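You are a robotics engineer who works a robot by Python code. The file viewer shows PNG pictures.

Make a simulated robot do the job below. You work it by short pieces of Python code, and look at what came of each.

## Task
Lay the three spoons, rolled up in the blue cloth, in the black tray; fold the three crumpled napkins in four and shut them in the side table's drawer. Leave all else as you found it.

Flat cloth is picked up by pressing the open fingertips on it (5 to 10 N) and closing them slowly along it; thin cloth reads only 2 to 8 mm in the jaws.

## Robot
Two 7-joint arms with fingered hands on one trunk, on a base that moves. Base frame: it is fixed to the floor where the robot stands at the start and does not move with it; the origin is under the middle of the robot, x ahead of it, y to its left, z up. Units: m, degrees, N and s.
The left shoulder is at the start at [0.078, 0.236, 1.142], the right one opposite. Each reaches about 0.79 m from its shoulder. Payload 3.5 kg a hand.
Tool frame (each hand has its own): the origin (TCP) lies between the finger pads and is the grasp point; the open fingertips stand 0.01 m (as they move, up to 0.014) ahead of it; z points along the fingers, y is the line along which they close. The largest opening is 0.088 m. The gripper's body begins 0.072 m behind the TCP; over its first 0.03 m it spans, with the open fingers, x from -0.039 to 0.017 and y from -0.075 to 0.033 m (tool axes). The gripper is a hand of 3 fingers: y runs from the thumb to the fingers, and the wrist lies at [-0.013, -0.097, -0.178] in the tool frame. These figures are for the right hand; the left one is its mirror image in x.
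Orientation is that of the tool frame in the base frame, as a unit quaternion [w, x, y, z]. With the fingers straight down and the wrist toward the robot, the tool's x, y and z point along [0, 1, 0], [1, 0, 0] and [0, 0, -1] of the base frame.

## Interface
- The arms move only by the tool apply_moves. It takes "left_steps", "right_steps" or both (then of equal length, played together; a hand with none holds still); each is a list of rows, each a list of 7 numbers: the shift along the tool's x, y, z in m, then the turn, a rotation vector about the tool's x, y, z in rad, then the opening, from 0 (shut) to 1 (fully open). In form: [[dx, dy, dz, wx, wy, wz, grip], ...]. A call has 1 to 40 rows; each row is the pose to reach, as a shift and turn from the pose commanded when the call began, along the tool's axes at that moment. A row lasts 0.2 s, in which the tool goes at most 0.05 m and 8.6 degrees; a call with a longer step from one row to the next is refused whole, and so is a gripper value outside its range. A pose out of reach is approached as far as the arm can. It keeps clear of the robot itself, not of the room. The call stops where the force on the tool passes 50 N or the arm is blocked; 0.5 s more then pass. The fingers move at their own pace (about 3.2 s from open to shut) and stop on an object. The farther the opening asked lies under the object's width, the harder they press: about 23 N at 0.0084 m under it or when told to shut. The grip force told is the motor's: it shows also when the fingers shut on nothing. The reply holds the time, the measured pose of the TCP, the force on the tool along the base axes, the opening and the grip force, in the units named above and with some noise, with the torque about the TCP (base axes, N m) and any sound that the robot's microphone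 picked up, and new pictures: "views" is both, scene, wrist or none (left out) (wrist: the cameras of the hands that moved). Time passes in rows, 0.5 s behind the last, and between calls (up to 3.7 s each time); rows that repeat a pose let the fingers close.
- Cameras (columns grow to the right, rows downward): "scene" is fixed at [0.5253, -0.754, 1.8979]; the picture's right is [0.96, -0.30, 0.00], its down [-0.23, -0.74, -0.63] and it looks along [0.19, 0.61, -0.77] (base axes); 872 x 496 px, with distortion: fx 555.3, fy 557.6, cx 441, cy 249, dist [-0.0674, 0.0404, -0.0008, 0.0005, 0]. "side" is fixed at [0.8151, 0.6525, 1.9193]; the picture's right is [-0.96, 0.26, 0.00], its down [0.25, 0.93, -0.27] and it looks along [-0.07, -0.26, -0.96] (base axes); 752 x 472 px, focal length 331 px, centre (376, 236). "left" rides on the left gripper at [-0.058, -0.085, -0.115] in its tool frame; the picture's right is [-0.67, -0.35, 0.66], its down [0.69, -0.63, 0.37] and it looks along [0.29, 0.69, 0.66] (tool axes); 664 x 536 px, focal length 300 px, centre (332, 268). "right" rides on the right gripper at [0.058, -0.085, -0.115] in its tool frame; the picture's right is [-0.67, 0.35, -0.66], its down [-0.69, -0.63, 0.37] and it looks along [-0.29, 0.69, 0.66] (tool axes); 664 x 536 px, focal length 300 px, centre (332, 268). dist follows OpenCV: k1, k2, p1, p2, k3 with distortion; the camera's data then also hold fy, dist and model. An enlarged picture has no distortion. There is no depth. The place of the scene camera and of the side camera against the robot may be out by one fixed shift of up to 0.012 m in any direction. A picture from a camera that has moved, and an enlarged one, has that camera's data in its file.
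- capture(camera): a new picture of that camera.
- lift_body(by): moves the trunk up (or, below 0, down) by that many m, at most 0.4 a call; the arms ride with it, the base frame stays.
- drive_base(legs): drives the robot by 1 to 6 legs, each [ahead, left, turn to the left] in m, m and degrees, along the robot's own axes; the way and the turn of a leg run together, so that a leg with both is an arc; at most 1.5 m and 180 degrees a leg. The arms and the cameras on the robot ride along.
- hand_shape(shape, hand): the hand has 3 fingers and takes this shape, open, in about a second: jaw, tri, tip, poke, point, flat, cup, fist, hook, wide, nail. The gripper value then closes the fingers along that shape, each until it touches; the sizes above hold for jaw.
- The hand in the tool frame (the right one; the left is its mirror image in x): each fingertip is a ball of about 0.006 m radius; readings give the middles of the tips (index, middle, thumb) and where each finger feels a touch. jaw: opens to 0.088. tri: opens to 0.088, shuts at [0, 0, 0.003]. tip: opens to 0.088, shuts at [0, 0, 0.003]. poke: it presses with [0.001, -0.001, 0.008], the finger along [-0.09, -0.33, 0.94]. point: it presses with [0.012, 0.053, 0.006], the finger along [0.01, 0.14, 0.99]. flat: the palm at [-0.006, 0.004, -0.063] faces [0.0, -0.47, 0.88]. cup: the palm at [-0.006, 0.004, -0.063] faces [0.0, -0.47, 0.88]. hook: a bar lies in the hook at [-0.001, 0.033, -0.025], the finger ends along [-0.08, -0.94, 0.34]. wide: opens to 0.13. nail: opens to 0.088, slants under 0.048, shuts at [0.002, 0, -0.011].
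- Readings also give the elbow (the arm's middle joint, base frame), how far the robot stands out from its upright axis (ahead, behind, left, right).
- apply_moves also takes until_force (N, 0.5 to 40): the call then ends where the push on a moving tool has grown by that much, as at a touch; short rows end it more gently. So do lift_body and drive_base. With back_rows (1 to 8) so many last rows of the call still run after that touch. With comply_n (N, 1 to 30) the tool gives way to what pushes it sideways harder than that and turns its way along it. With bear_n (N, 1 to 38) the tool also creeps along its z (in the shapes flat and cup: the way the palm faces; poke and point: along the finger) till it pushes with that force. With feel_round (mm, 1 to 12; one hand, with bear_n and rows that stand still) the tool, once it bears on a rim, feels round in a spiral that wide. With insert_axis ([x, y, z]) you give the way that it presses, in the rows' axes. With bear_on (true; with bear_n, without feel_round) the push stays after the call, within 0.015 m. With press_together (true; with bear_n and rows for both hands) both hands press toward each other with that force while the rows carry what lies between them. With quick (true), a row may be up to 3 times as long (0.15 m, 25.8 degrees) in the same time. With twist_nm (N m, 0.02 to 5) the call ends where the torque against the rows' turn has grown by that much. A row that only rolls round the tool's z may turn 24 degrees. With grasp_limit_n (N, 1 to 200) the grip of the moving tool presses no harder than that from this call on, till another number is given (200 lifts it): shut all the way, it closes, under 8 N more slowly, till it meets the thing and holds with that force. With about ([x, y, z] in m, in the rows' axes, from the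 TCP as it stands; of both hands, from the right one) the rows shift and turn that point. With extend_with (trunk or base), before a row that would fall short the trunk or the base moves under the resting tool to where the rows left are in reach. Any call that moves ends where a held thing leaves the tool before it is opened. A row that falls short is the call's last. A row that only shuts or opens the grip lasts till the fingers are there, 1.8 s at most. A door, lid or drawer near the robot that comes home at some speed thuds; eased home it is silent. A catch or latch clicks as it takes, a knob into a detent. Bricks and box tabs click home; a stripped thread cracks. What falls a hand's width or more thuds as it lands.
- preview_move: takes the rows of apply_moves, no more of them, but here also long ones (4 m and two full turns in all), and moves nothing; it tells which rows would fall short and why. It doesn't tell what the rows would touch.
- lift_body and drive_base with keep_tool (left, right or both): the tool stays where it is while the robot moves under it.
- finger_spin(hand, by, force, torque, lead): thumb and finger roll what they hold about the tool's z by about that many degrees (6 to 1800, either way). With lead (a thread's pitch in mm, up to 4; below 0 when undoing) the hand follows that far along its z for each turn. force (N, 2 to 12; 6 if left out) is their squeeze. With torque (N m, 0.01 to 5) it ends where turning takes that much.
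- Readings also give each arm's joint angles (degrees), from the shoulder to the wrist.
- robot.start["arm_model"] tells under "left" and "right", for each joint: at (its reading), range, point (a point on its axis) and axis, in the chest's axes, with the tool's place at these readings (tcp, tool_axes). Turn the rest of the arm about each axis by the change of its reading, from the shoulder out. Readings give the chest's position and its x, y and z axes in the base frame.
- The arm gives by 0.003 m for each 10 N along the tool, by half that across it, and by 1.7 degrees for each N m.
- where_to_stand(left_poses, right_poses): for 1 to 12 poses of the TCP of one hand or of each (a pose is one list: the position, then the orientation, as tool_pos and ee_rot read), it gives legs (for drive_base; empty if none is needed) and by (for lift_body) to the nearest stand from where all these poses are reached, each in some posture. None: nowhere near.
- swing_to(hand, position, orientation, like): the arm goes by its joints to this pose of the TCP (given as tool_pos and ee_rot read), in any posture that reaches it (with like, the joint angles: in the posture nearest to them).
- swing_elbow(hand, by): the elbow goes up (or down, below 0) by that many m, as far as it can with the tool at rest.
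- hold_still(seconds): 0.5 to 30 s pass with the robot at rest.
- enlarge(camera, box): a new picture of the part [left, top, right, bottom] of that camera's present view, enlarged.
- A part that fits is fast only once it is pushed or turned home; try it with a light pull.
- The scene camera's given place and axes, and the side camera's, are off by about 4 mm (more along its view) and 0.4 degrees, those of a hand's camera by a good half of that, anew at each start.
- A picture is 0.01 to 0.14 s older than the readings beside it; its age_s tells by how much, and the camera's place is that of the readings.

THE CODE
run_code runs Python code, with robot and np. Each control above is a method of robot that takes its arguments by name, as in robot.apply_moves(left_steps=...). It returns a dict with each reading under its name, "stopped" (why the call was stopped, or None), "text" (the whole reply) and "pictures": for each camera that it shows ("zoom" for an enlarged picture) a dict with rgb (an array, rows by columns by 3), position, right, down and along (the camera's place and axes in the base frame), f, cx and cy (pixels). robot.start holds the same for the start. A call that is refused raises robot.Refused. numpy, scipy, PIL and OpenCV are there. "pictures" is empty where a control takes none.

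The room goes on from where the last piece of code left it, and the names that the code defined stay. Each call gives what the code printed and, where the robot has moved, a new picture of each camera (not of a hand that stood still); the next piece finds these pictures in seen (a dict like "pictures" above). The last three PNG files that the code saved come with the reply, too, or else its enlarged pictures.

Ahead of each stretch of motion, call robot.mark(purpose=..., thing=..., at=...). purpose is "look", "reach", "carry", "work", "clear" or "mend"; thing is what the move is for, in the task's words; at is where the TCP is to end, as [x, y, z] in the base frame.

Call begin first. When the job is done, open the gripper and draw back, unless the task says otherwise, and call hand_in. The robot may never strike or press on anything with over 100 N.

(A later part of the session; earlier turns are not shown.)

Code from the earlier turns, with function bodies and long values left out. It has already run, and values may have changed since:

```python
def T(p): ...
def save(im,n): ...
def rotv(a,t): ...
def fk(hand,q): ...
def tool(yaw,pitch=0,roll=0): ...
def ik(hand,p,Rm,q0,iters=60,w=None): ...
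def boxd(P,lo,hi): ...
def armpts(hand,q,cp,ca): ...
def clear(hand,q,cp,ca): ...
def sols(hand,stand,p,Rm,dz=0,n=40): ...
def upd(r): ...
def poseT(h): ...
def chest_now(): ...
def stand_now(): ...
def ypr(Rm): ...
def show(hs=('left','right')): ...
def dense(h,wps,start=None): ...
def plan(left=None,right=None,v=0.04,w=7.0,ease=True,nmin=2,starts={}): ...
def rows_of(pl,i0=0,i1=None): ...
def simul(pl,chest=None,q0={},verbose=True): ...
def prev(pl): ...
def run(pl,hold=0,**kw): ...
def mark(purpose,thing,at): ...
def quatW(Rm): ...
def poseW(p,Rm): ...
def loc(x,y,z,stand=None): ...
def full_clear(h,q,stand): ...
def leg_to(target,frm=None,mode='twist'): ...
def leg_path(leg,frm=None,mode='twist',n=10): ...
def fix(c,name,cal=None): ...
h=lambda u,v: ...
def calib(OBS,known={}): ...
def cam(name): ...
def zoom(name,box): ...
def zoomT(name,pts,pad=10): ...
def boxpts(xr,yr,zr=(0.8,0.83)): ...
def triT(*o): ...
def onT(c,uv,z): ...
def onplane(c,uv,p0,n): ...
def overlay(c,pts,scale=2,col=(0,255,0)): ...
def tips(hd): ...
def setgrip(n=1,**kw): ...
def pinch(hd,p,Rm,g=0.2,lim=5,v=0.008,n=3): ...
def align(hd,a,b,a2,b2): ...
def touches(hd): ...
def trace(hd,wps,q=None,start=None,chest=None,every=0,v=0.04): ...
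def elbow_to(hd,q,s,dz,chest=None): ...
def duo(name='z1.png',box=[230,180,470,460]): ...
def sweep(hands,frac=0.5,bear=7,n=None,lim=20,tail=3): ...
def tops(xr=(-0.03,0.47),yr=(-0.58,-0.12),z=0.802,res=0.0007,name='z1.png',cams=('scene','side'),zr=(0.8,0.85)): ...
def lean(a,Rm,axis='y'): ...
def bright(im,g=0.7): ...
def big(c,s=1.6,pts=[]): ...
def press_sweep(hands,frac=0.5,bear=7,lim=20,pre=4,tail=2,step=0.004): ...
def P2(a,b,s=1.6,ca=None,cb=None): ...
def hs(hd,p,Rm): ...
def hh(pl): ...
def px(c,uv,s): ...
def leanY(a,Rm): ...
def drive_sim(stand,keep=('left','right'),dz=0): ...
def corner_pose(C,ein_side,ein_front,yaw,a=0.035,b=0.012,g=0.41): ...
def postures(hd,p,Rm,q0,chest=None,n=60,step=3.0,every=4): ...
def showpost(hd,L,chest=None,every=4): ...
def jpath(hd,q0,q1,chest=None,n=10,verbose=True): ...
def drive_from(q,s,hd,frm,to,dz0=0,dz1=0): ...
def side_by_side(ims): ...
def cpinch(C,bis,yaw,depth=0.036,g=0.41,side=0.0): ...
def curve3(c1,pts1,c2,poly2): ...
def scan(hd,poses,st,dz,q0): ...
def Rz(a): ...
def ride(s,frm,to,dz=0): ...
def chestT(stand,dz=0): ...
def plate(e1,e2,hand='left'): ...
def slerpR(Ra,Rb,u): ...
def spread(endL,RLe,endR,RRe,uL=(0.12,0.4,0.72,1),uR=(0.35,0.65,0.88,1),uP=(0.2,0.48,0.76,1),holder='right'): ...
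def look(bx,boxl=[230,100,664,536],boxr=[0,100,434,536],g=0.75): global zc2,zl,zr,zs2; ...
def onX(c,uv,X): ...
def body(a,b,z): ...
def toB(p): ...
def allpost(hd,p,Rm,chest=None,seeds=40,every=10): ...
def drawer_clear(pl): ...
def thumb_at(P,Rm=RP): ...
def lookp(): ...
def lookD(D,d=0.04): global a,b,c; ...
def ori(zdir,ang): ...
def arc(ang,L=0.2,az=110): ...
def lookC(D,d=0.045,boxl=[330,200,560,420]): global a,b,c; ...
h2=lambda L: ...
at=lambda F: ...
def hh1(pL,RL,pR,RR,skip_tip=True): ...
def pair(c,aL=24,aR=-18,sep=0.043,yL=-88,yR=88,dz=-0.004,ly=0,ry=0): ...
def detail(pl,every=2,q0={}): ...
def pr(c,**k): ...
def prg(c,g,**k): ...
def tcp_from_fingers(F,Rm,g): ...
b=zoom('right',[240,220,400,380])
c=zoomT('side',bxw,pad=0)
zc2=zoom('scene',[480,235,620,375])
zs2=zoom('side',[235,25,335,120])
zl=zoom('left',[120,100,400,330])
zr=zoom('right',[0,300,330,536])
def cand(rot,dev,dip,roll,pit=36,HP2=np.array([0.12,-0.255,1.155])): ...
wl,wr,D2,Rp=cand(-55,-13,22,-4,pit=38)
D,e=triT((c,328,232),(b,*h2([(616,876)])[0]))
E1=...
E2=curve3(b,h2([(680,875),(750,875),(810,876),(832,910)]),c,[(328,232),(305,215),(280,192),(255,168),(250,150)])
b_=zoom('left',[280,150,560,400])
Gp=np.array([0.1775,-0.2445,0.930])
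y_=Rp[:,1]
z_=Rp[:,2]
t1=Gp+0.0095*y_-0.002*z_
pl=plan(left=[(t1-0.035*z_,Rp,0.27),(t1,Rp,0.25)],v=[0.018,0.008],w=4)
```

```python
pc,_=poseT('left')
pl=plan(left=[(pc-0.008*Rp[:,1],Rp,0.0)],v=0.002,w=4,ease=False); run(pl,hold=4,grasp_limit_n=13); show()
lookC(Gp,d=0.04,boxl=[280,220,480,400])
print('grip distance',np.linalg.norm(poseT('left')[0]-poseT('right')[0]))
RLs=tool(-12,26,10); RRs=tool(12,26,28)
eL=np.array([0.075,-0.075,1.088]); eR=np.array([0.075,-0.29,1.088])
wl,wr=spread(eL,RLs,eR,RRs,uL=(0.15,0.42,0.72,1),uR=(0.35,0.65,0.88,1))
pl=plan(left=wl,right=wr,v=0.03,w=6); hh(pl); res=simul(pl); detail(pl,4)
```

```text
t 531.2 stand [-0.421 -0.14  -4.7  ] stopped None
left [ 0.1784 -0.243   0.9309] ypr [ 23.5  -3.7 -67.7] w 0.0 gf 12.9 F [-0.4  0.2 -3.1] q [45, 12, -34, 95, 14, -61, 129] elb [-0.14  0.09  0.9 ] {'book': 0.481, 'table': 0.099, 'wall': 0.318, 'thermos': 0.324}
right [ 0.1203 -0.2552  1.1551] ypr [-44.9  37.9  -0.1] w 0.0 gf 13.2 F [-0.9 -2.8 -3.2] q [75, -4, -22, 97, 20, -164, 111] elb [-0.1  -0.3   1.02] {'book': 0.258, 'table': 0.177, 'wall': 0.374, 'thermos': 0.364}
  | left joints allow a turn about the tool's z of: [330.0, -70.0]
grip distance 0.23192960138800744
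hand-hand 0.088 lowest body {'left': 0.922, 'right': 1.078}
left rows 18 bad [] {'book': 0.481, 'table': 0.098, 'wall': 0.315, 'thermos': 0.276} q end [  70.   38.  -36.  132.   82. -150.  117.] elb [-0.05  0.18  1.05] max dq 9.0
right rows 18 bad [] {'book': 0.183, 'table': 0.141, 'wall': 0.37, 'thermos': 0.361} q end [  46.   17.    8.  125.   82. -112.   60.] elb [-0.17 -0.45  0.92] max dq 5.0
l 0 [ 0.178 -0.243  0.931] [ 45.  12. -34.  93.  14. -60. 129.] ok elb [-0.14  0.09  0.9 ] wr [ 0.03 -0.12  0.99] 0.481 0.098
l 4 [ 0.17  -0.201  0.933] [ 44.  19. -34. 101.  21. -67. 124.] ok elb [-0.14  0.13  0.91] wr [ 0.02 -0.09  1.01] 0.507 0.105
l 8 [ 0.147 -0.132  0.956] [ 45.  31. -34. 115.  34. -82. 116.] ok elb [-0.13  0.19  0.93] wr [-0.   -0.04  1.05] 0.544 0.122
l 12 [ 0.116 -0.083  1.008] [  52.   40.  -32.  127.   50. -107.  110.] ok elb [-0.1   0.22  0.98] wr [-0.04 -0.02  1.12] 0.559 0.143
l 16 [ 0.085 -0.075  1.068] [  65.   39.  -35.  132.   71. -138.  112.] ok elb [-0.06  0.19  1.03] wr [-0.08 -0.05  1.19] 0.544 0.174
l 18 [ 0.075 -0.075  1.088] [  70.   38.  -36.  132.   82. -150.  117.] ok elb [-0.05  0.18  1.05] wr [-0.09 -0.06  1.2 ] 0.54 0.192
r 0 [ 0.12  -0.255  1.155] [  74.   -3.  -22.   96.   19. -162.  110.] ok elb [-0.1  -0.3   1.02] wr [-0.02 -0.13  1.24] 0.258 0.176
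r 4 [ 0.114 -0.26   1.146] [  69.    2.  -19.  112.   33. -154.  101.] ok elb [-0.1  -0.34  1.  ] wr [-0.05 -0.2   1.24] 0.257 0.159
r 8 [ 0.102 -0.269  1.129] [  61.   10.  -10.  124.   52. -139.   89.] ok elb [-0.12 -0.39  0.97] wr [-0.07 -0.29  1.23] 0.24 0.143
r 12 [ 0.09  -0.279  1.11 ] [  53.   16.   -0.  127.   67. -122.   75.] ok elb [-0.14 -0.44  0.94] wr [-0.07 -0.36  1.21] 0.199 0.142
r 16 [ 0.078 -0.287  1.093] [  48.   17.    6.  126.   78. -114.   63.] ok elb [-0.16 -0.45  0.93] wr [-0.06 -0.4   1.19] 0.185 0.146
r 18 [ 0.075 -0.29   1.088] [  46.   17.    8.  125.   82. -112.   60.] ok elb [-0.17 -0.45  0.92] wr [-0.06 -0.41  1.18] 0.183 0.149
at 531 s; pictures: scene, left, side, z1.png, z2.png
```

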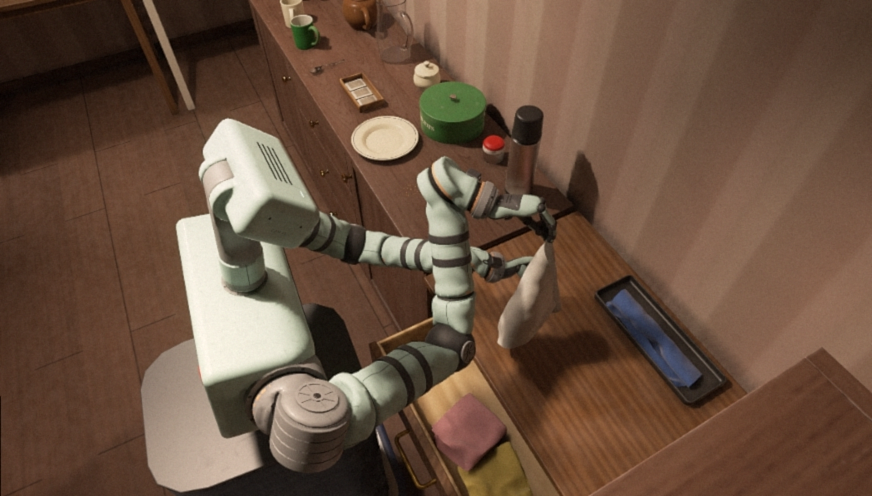

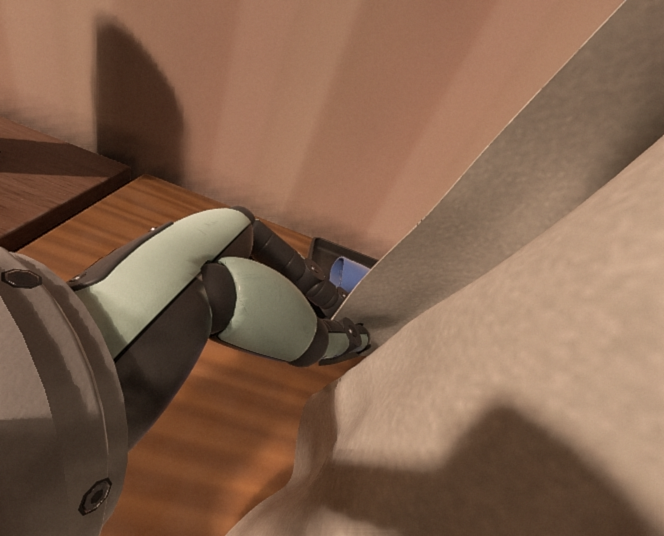

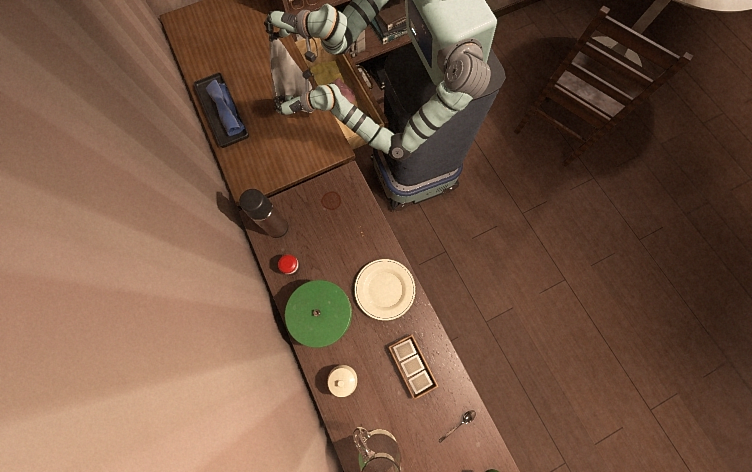

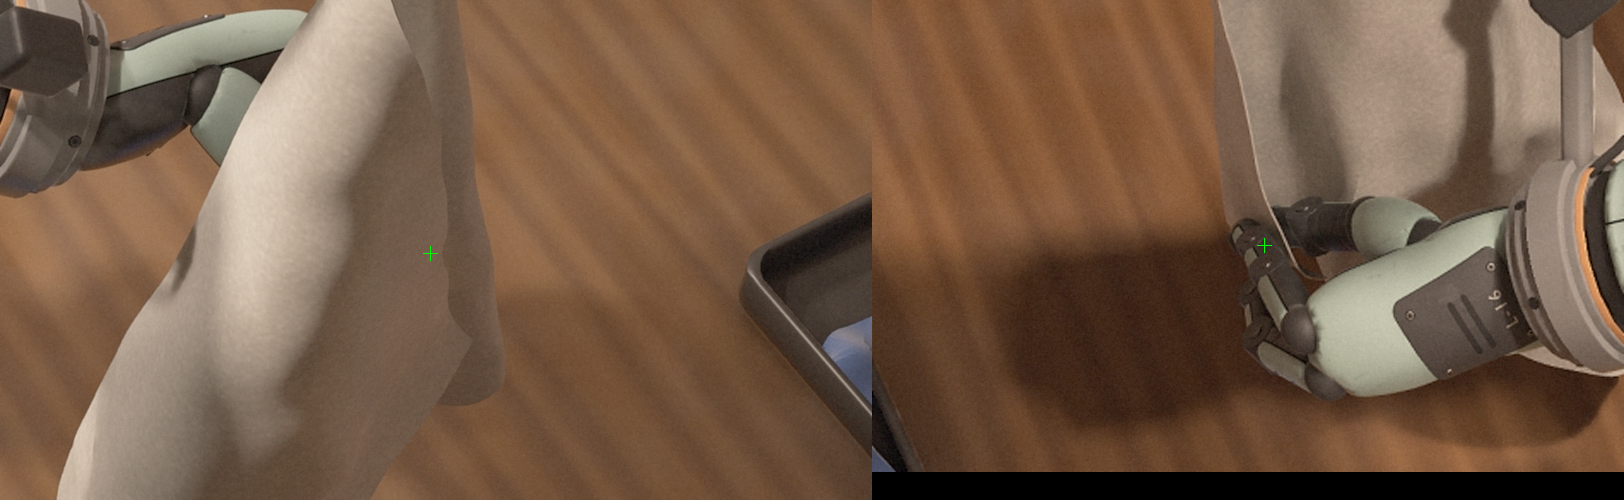

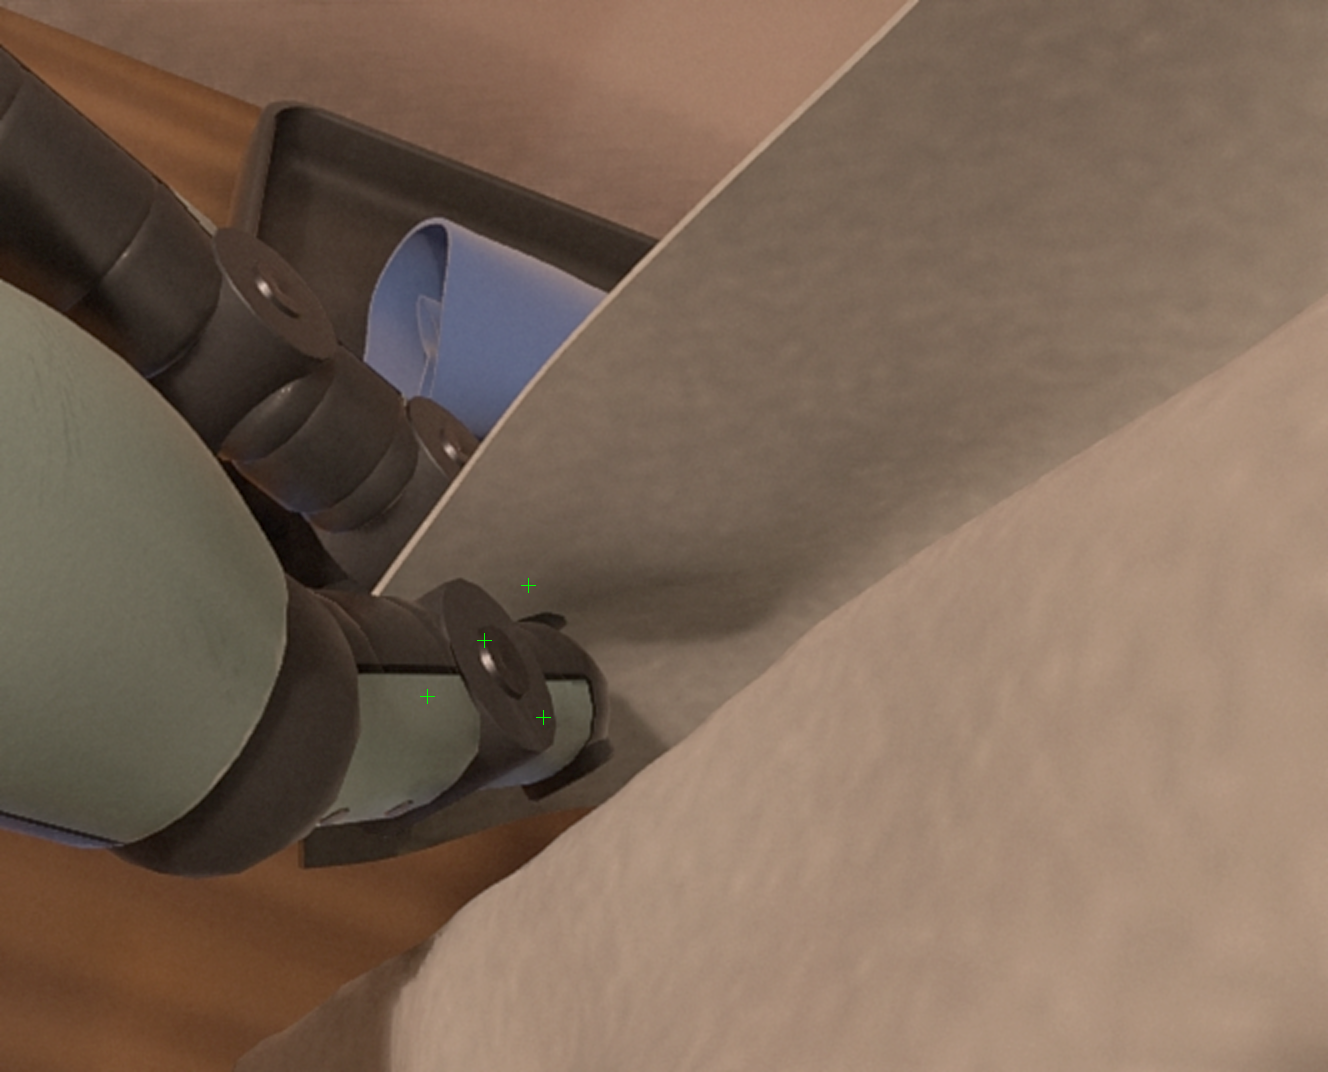

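```python
RLs=tool(-12,26,4); RRs=tool(12,26,26)
eL=np.array([0.06,-0.075,1.085]); eR=np.array([0.06,-0.29,1.085])
wl,wr=spread(eL,RLs,eR,RRs,uL=(0.15,0.42,0.72,1),uR=(0.35,0.65,0.88,1))
for i in range(3):
    d=wl[i][0]-wr[i][0]; wl[i]=(wr[i][0]+d/np.linalg.norm(d)*0.217,wl[i][1],0)
pl=plan(left=wl,right=wr,v=0.025,w=5.5); hh(pl); res=simul(pl)
mark('work','white napkin: spread it by two corners',eL)
run(pl,hold=2); show()
look(boxpts((0.02,0.12),(-0.32,-0.04),(0.82,1.10)),boxl=[200,130,664,536],boxr=[0,130,464,536],g=0.9)
```

```text
hand-hand 0.088 lowest body {'left': 0.922, 'right': 1.076}
left rows 19 bad [] {'book': 0.481, 'table': 0.098, 'wall': 0.315, 'thermos': 0.283} q end [  69.   42.  -35.  137.   81. -142.  116.] elb [-0.06  0.2   1.06] max dq 8.0
right rows 19 bad [] {'book': 0.19, 'table': 0.139, 'wall': 0.37, 'thermos': 0.361} q end [  45.   15.    8.  129.   82. -117.   63.] elb [-0.17 -0.45  0.92] max dq 5.0
t 536.2 stand [-0.421 -0.14  -4.7  ] stopped None
left [ 0.0598 -0.0751  1.085 ] ypr [-11.9  26.1   4.1] w 0.0 gf 12.9 F [-0.6 -0.2 -1.9] q [70, 43, -36, 137, 82, -143, 118] elb [-0.06  0.2   1.06] {'book': 0.552, 'table': 0.204, 'wall': 0.445, 'thermos': 0.332}
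right [ 0.0596 -0.2896  1.0853] ypr [11.8 26.  26.1] w 0.0 gf 12.8 F [-0.9 -1.1 -1.1] q [45, 22, 4, 130, 82, -110, 66] elb [-0.18 -0.48  0.92] {'book': 0.155, 'table': 0.157, 'wall': 0.432, 'thermos': 0.532}
  | left joints allow a turn about the tool's z of: [180.0, 0.0]
  | right joints allow a turn about the tool's z of: [60.0, -130.0]
at 537 s; pictures: scene, right, left, side, z1.png, z2.png
```

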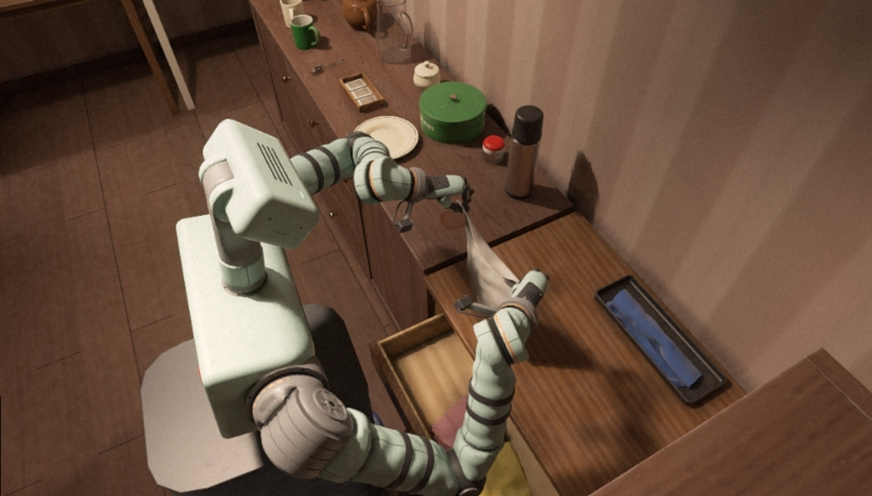

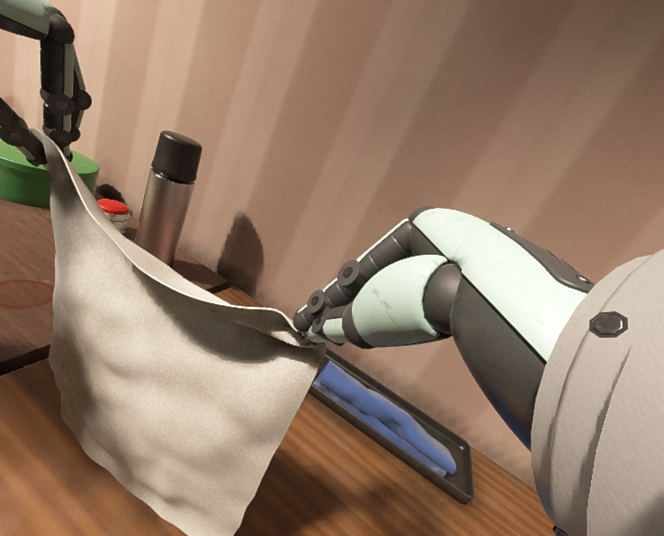

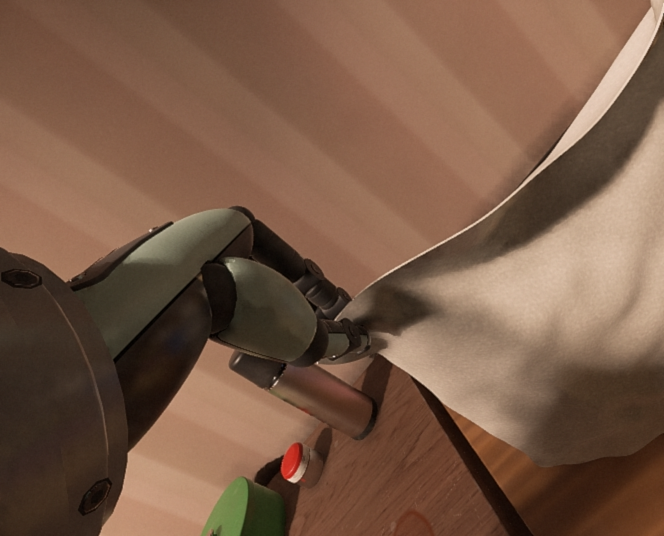

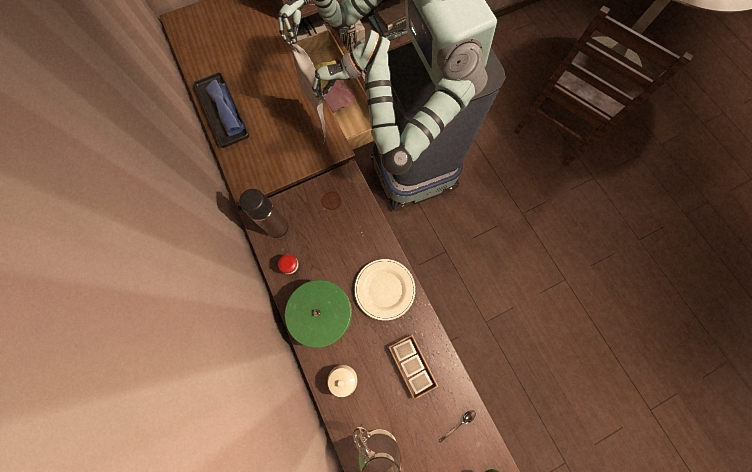

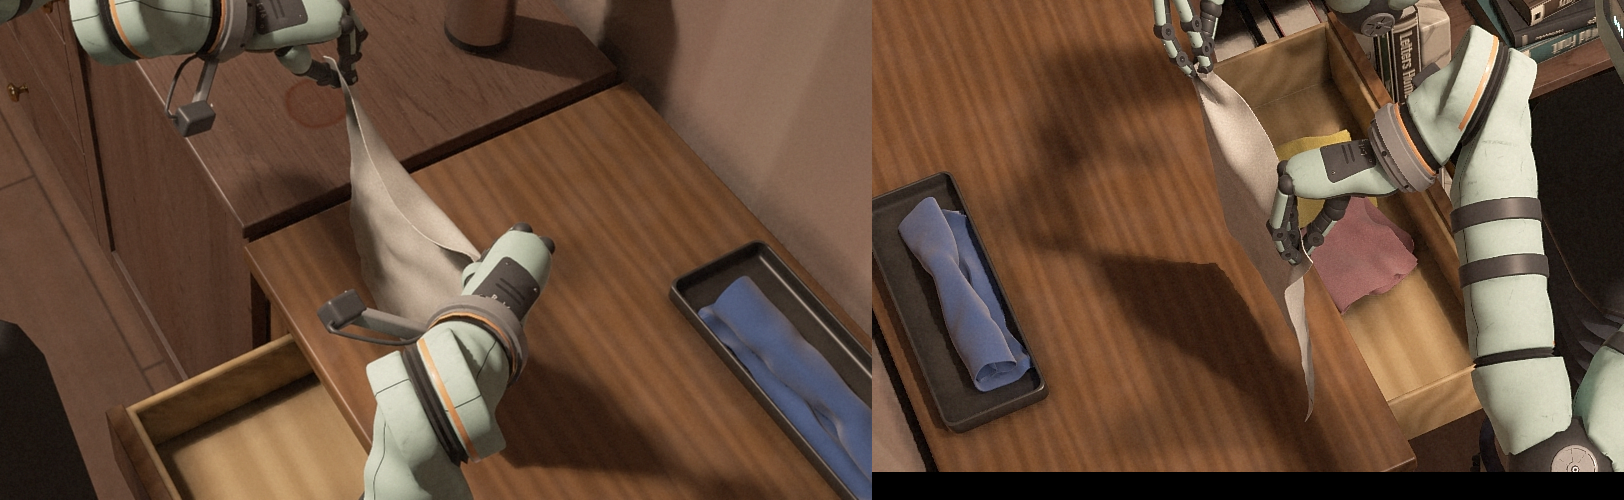

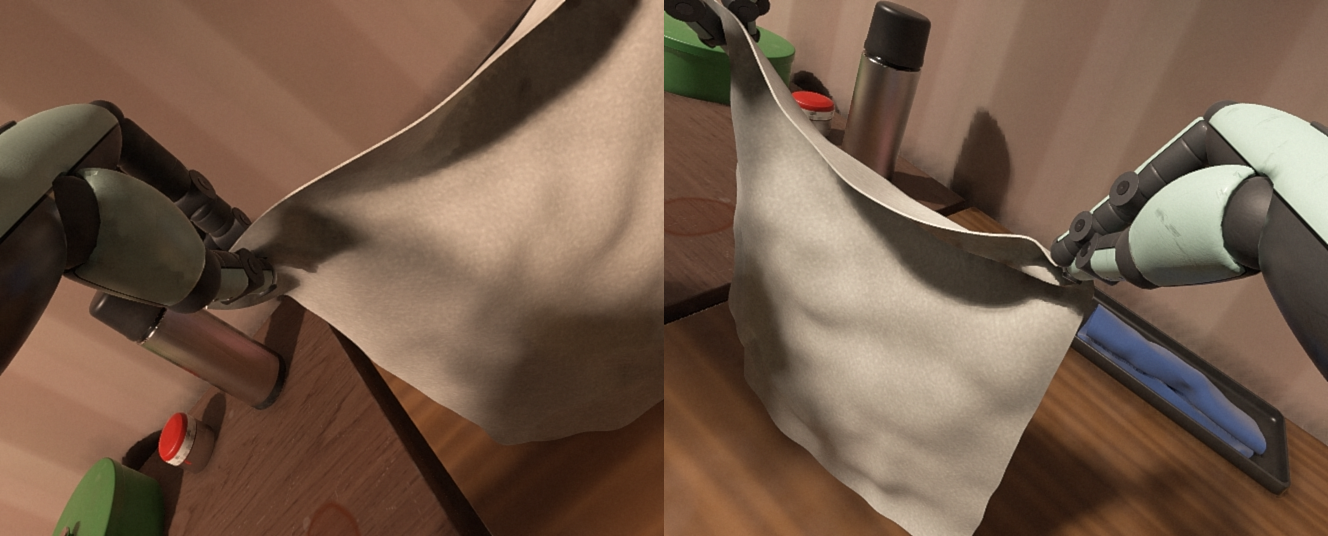

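```python
print('hem L',triT((zs2,436,420),(zl,510,444)), triT((zs2,436,420),(zr,66,318)))
def both(X,z,sep=0.224,pit=26,rl=4,rr=22,g=0,Yc=-0.1825,yl=-12,yr=12):
    return (np.array([X,Yc+sep/2,z]),tool(yl,pit,rl),g),(np.array([X,Yc-sep/2,z]),tool(yr,pit,rr),g)
def P2(W_,**k): return plan(left=[w[0] for w in W_],right=[w[1] for w in W_],**k)
dr=[both(0.05,1.06),both(0.052,1.035),both(0.095,1.018),both(0.145,0.988),both(0.195,0.945),both(0.233,0.905)]
H=0.065
rt=[both(H+0.15,0.895),both(H+0.112,0.878,pit=29),both(H+0.078,0.853,pit=33),both(H+0.046,0.833,pit=37),both(H+0.03,0.826,pit=40),both(H+0.018,0.828,pit=40)]
pl=P2(dr+rt,v=0.02,w=5); hh(pl); res=simul(pl); drawer_clear(pl)
st={h:(pl[h][0][-1],pl[h][1][-1].as_matrix()) for h in pl}
for (xl,xr) in ((0.088,0.172),(0.172,0.088)):
    wl=[(st['left'][0]+[-0.045,0,0.005],st['left'][1],0.3),((0.04,-0.09,0.875),tool(-50,20),0.5),((xl,-0.18,0.85),tool(-90,0),0.54),((xl,-0.1825,0.814),tool(-90,0),0.54)]
    wr=[(st['right'][0]+[-0.045,0,0.005],st['right'][1],0.3),((0.06,-0.28,0.875),tool(50,20),0.5),((xr,-0.185,0.85),tool(90,0),0.54),((xr,-0.1825,0.814),tool(90,0),0.54)]
    p3=plan(left=wl,right=wr,starts=st,v=0.03,w=7); print(xl,xr); hh(p3); r3=simul(p3,q0=res)
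```

```text
hem L (array([ 0.0913, -0.0596,  0.8528]), [0.0001, 0.0001]) (array([ 0.0875, -0.0607,  0.8483]), [0.0037, 0.0037])
hand-hand 0.158 lowest body {'left': 0.809, 'right': 0.807}
left rows 25 bad [] {'book': 0.551, 'table': 0.026, 'wall': 0.269, 'thermos': 0.206} q end [ 34.  40. -60. 118. -11. -82. 104.] elb [-0.18  0.24  0.92] max dq 8.0
right rows 25 bad [] {'book': 0.155, 'table': 0.02, 'wall': 0.258, 'thermos': 0.439} q end [ 10.   8.  -3. 107.  65. -44. -15.] elb [-0.36 -0.42  0.83] max dq 6.0
drawer/table clearance {'left': 0.009, 'right': 0.007}
0.088 0.172
hand-hand 0.023 lowest body {'left': 0.811, 'right': 0.809}
left rows 17 bad [] {'book': 0.513, 'table': 0.028, 'wall': 0.324, 'thermos': 0.251} q end [ 89.  37. -95.  80. 126. -39. -32.] elb [-0.03  0.14  1.11] max dq 41.0
right rows 17 bad [] {'book': 0.125, 'table': 0.023, 'wall': 0.24, 'thermos': 0.324} q end [ 73.   8. -26.  33.  98. -92. -47.] elb [-0.09 -0.36  1.02] max dq 15.0
0.172 0.088
hand-hand 0.002 lowest body {'left': 0.811, 'right': 0.809}
left rows 17 bad [] {'book': 0.538, 'table': 0.028, 'wall': 0.24, 'thermos': 0.199} q end [ 105.   14. -145.   46.   14.   51.   70.] elb [-0.03  0.02  1.15] max dq 39.0
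right rows 17 bad [] {'book': 0.125, 'table': 0.023, 'wall': 0.324, 'thermos': 0.37} q end [ 55.  17. -31.  74.  98. -97. -23.] elb [-0.14 -0.43  0.95] max dq 6.0
at 537 s; pictures: none, as the robot has not moved
```

```python
dr=[both(0.045,1.06),both(0.048,1.037),both(0.095,1.02),both(0.145,0.99),both(0.195,0.945),both(0.233,0.905)]
pl=P2(dr,v=0.02,w=5); hh(pl); simul(pl)
mark('work','white napkin: first fold',dr[-1][1][0])
run(pl); show()
look(boxpts((0.03,0.26),(-0.32,-0.04),(0.80,0.91)),boxl=[200,130,664,536],boxr=[0,130,464,536],g=0.9)
```

```text
hand-hand 0.158 lowest body {'left': 0.898, 'right': 0.896}
left rows 16 bad [] {'book': 0.551, 'table': 0.123, 'wall': 0.268, 'thermos': 0.205} q end [ 60.  41. -52.  96.  29. -73.  83.] elb [-0.08  0.21  1.01] max dq 8.0
right rows 16 bad [] {'book': 0.153, 'table': 0.103, 'wall': 0.257, 'thermos': 0.438} q end [ 46.  11.   3.  80.  58. -65.  10.] elb [-0.17 -0.42  0.91] max dq 5.0
t 540.3 stand [-0.421 -0.14  -4.7  ] stopped None
left [ 0.2323 -0.071   0.9046] ypr [-12.3  25.8   4.1] w 0.0 gf 12.7 F [-1.6 -1.1 -0.9] q [60, 41, -51, 97, 30, -74, 83] elb [-0.08  0.21  1.01] {'book': 0.572, 'table': 0.125, 'wall': 0.272, 'thermos': 0.207}
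right [ 0.2335 -0.294   0.9049] ypr [12.2 26.1 21.9] w 0.0 gf 13.1 F [-0.9  0.2 -1.4] q [45, 14, -2, 81, 59, -63, 13] elb [-0.18 -0.44  0.91] {'book': 0.201, 'table': 0.106, 'wall': 0.26, 'thermos': 0.437}
  | left joints allow a turn about the tool's z of: [50.0, -110.0]
  | right joints allow a turn about the tool's z of: [140.0, -70.0]
at 540 s; pictures: scene, right, left, side, z1.png, z2.png
```

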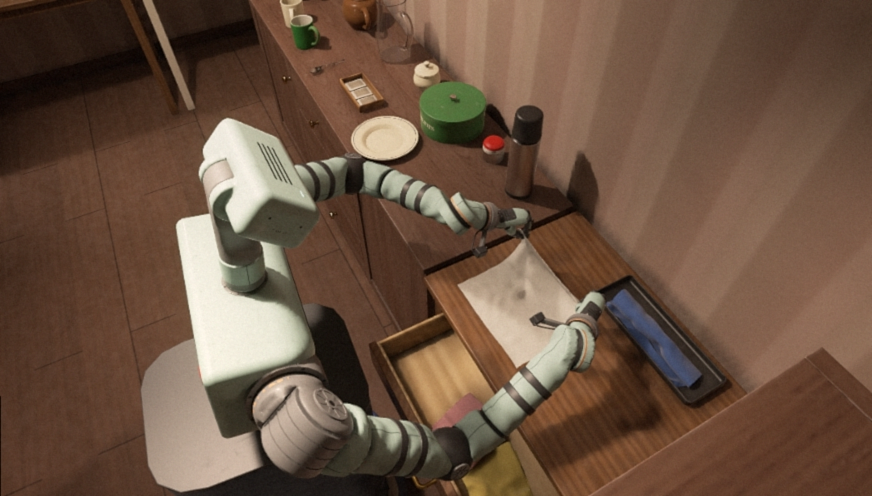

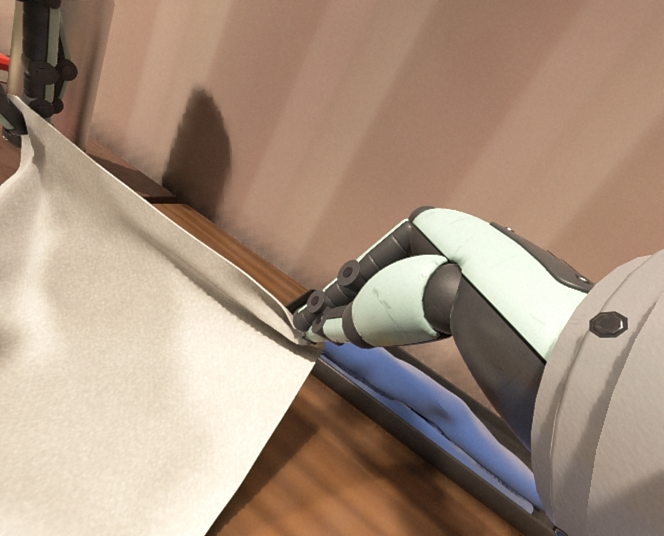

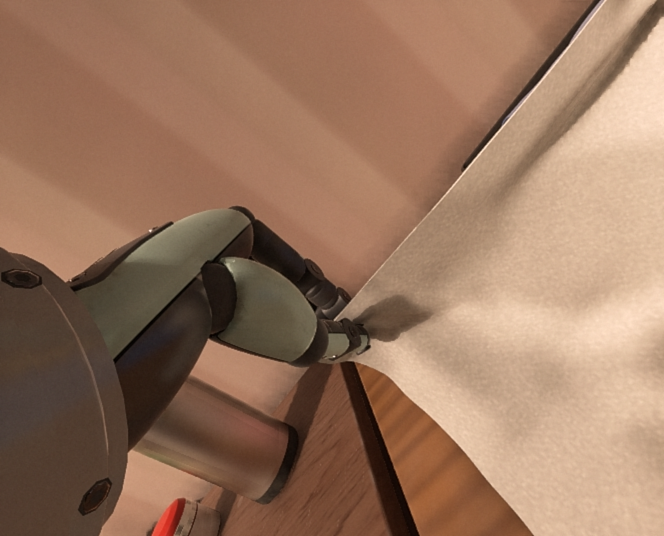

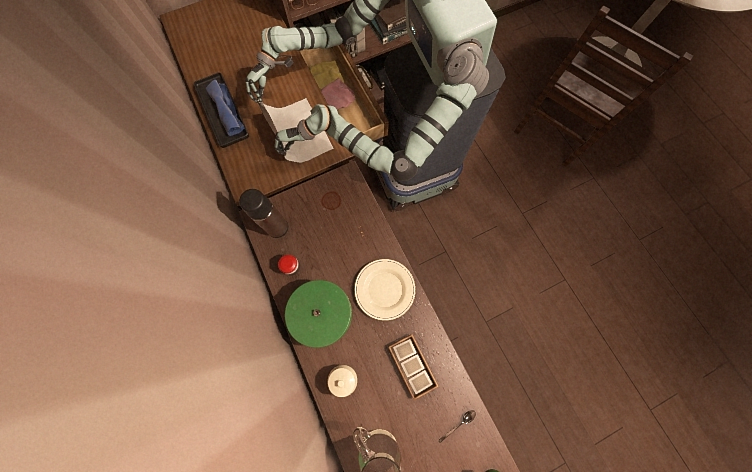

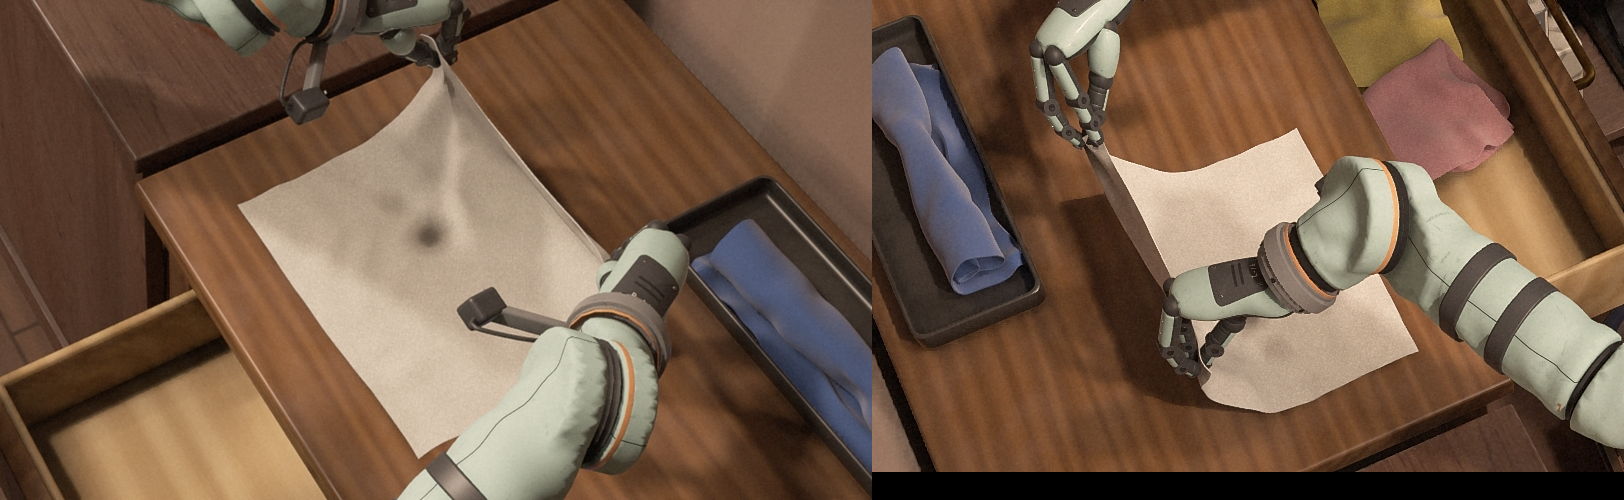

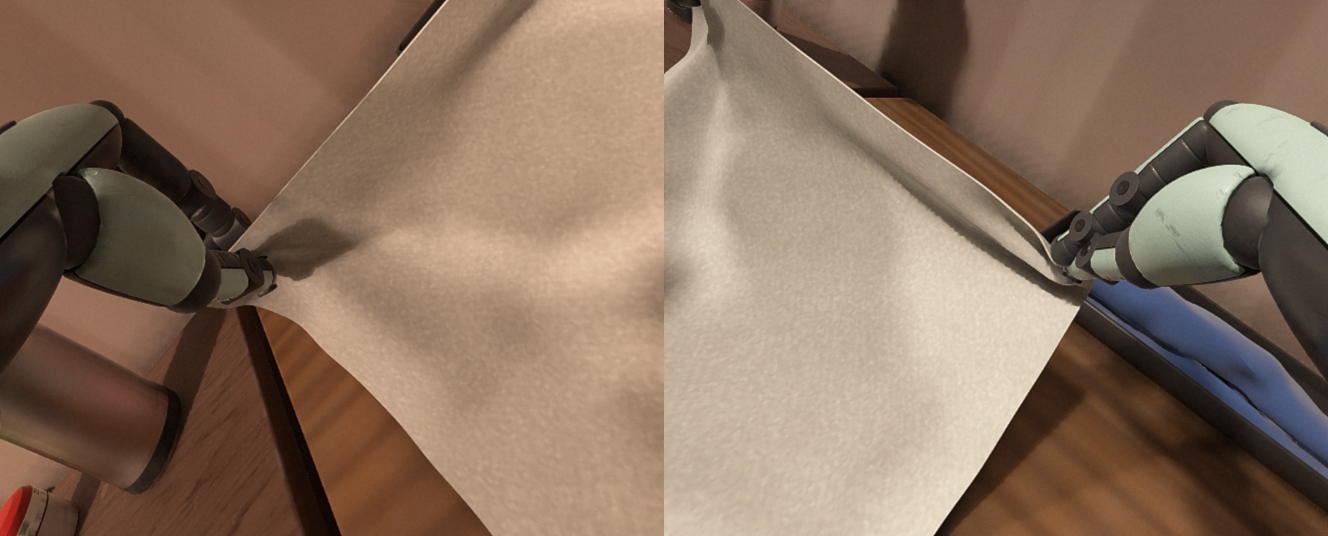

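```python
show()
HL=[onT(zc2,(238,205),0.802),onT(zs2,(546,351),0.802)]; HR=[onT(zc2,(418,459),0.802),onT(zs2,(425,128),0.802)]
print(np.round(HL,4),np.round(HR,4))
l3=zoom('left',[300,290,400,380]); r3=zoom('right',[260,290,360,380])
save(side_by_side([bright(l3['rgb'],0.8),bright(r3['rgb'],0.9)]),'z2.png')
s3=zoomT('side',boxpts((0.21,0.25),(-0.32,-0.27),(0.88,0.93)),pad=0); c3=zoomT('scene',boxpts((0.21,0.25),(-0.09,-0.04),(0.88,0.93)),pad=0)
save(side_by_side([bright(c3['rgb'],0.8),bright(s3['rgb'],0.8)]),'z1.png')
```

```text
t 540.3 stand [-0.421 -0.14  -4.7  ] stopped None
left [ 0.2323 -0.071   0.9046] ypr [-12.3  25.8   4.1] w 0.0 gf 12.7 F [-1.6 -1.1 -0.9] q [60, 41, -51, 97, 30, -74, 83] elb [-0.08  0.21  1.01] {'book': 0.572, 'table': 0.125, 'wall': 0.272, 'thermos': 0.207}
right [ 0.2335 -0.294   0.9049] ypr [12.2 26.1 21.9] w 0.0 gf 13.1 F [-0.9  0.2 -1.4] q [45, 14, -2, 81, 59, -63, 13] elb [-0.18 -0.44  0.91] {'book': 0.201, 'table': 0.106, 'wall': 0.26, 'thermos': 0.437}
  | left joints allow a turn about the tool's z of: [50.0, -110.0]
  | right joints allow a turn about the tool's z of: [140.0, -70.0]
[[ 0.059  -0.0583  0.802 ]
 [ 0.0604 -0.0572  0.802 ]] [[ 0.0633 -0.312   0.802 ]
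 [ 0.0651 -0.3104  0.802 ]]
at 540 s; pictures: z2.png, z1.png
```

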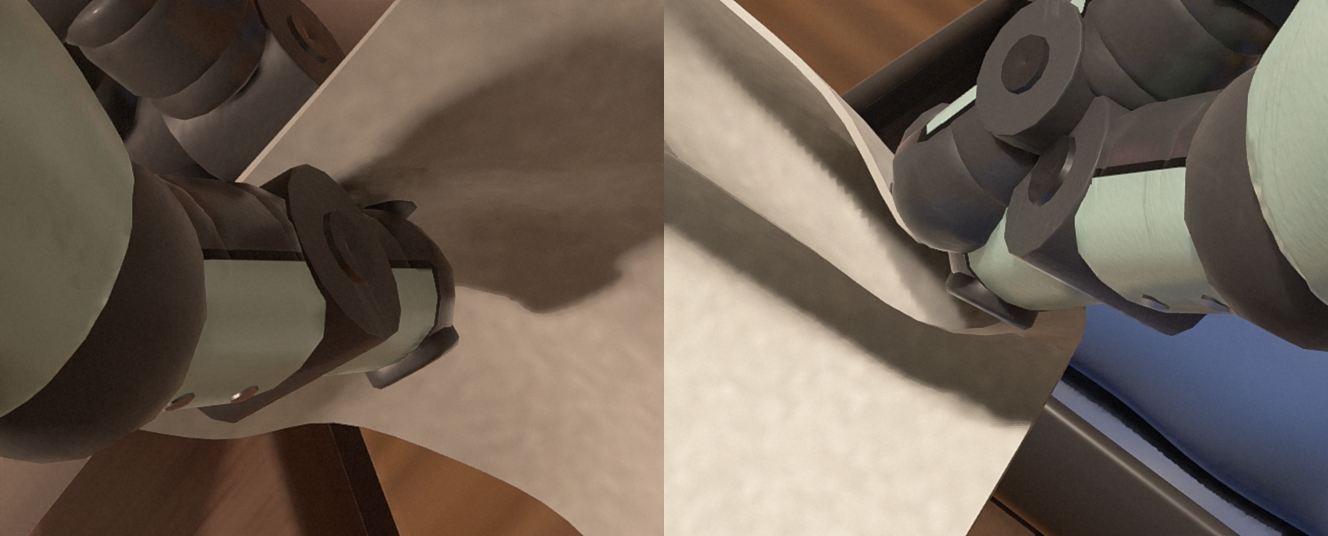

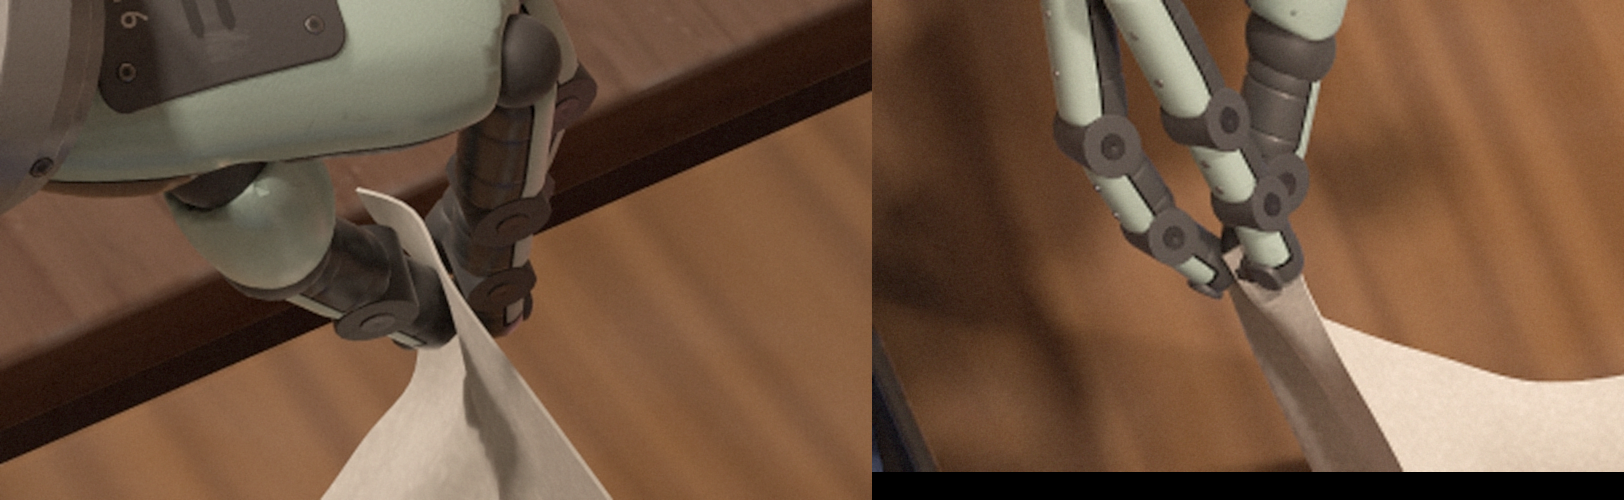

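```python
def bh(dx,z,pit,g=0,rr=20):
    return (np.array([0.061+dx,-0.074,z]),tool(-12,pit,4),g),(np.array([0.057+dx,-0.298,z]),tool(12,pit,rr),g)
rt=[bh(0.15,0.897,26),bh(0.112,0.879,29),bh(0.078,0.855,33),bh(0.046,0.835,37),bh(0.03,0.828,39),bh(0.018,0.828,40)]
pl=P2(rt,v=[0.012,0.014,0.014,0.012,0.008,0.006],w=5); hh(pl); simul(pl); drawer_clear(pl)
run(pl); show()
look(boxpts((0.03,0.22),(-0.33,-0.04),(0.80,0.84)),boxl=[200,130,664,536],boxr=[0,130,464,536],g=0.9)
```

```text
hand-hand 0.155 lowest body {'left': 0.811, 'right': 0.809}
left rows 18 bad [] {'book': 0.554, 'table': 0.028, 'wall': 0.269, 'thermos': 0.206} q end [ 34.  40. -60. 118. -12. -83. 104.] elb [-0.19  0.24  0.91] max dq 4.0
right rows 18 bad [] {'book': 0.19, 'table': 0.024, 'wall': 0.257, 'thermos': 0.438} q end [  8.  13.  -7. 110.  59. -39.  -9.] elb [-0.36 -0.44  0.84] max dq 3.0
drawer/table clearance {'left': 0.011, 'right': 0.009}
t 544.3 stand [-0.421 -0.14  -4.7  ] stopped None
left [ 0.0794 -0.0748  0.8276] ypr [-11.5  39.9   3.6] w 0.0 gf 12.9 F [-1.5 -1.2 -2.1] q [34, 40, -60, 119, -11, -84, 104] elb [-0.19  0.24  0.91] {'book': 0.555, 'table': 0.029, 'wall': 0.438, 'thermos': 0.341}
right [ 0.0751 -0.2983  0.8287] ypr [12.2 39.7 20. ] w 0.0 gf 12.9 F [ 0.2 -2.2 -1.5] q [8, 13, -7, 111, 58, -39, -8] elb [-0.36 -0.45  0.84] {'book': 0.189, 'table': 0.027, 'wall': 0.431, 'thermos': 0.526}
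  | left joints allow a turn about the tool's z of: [140.0, -70.0]
  | right joints allow a turn about the tool's z of: [20.0, -360.0]
at 544 s; pictures: scene, right, left, side, z1.png, z2.png
```

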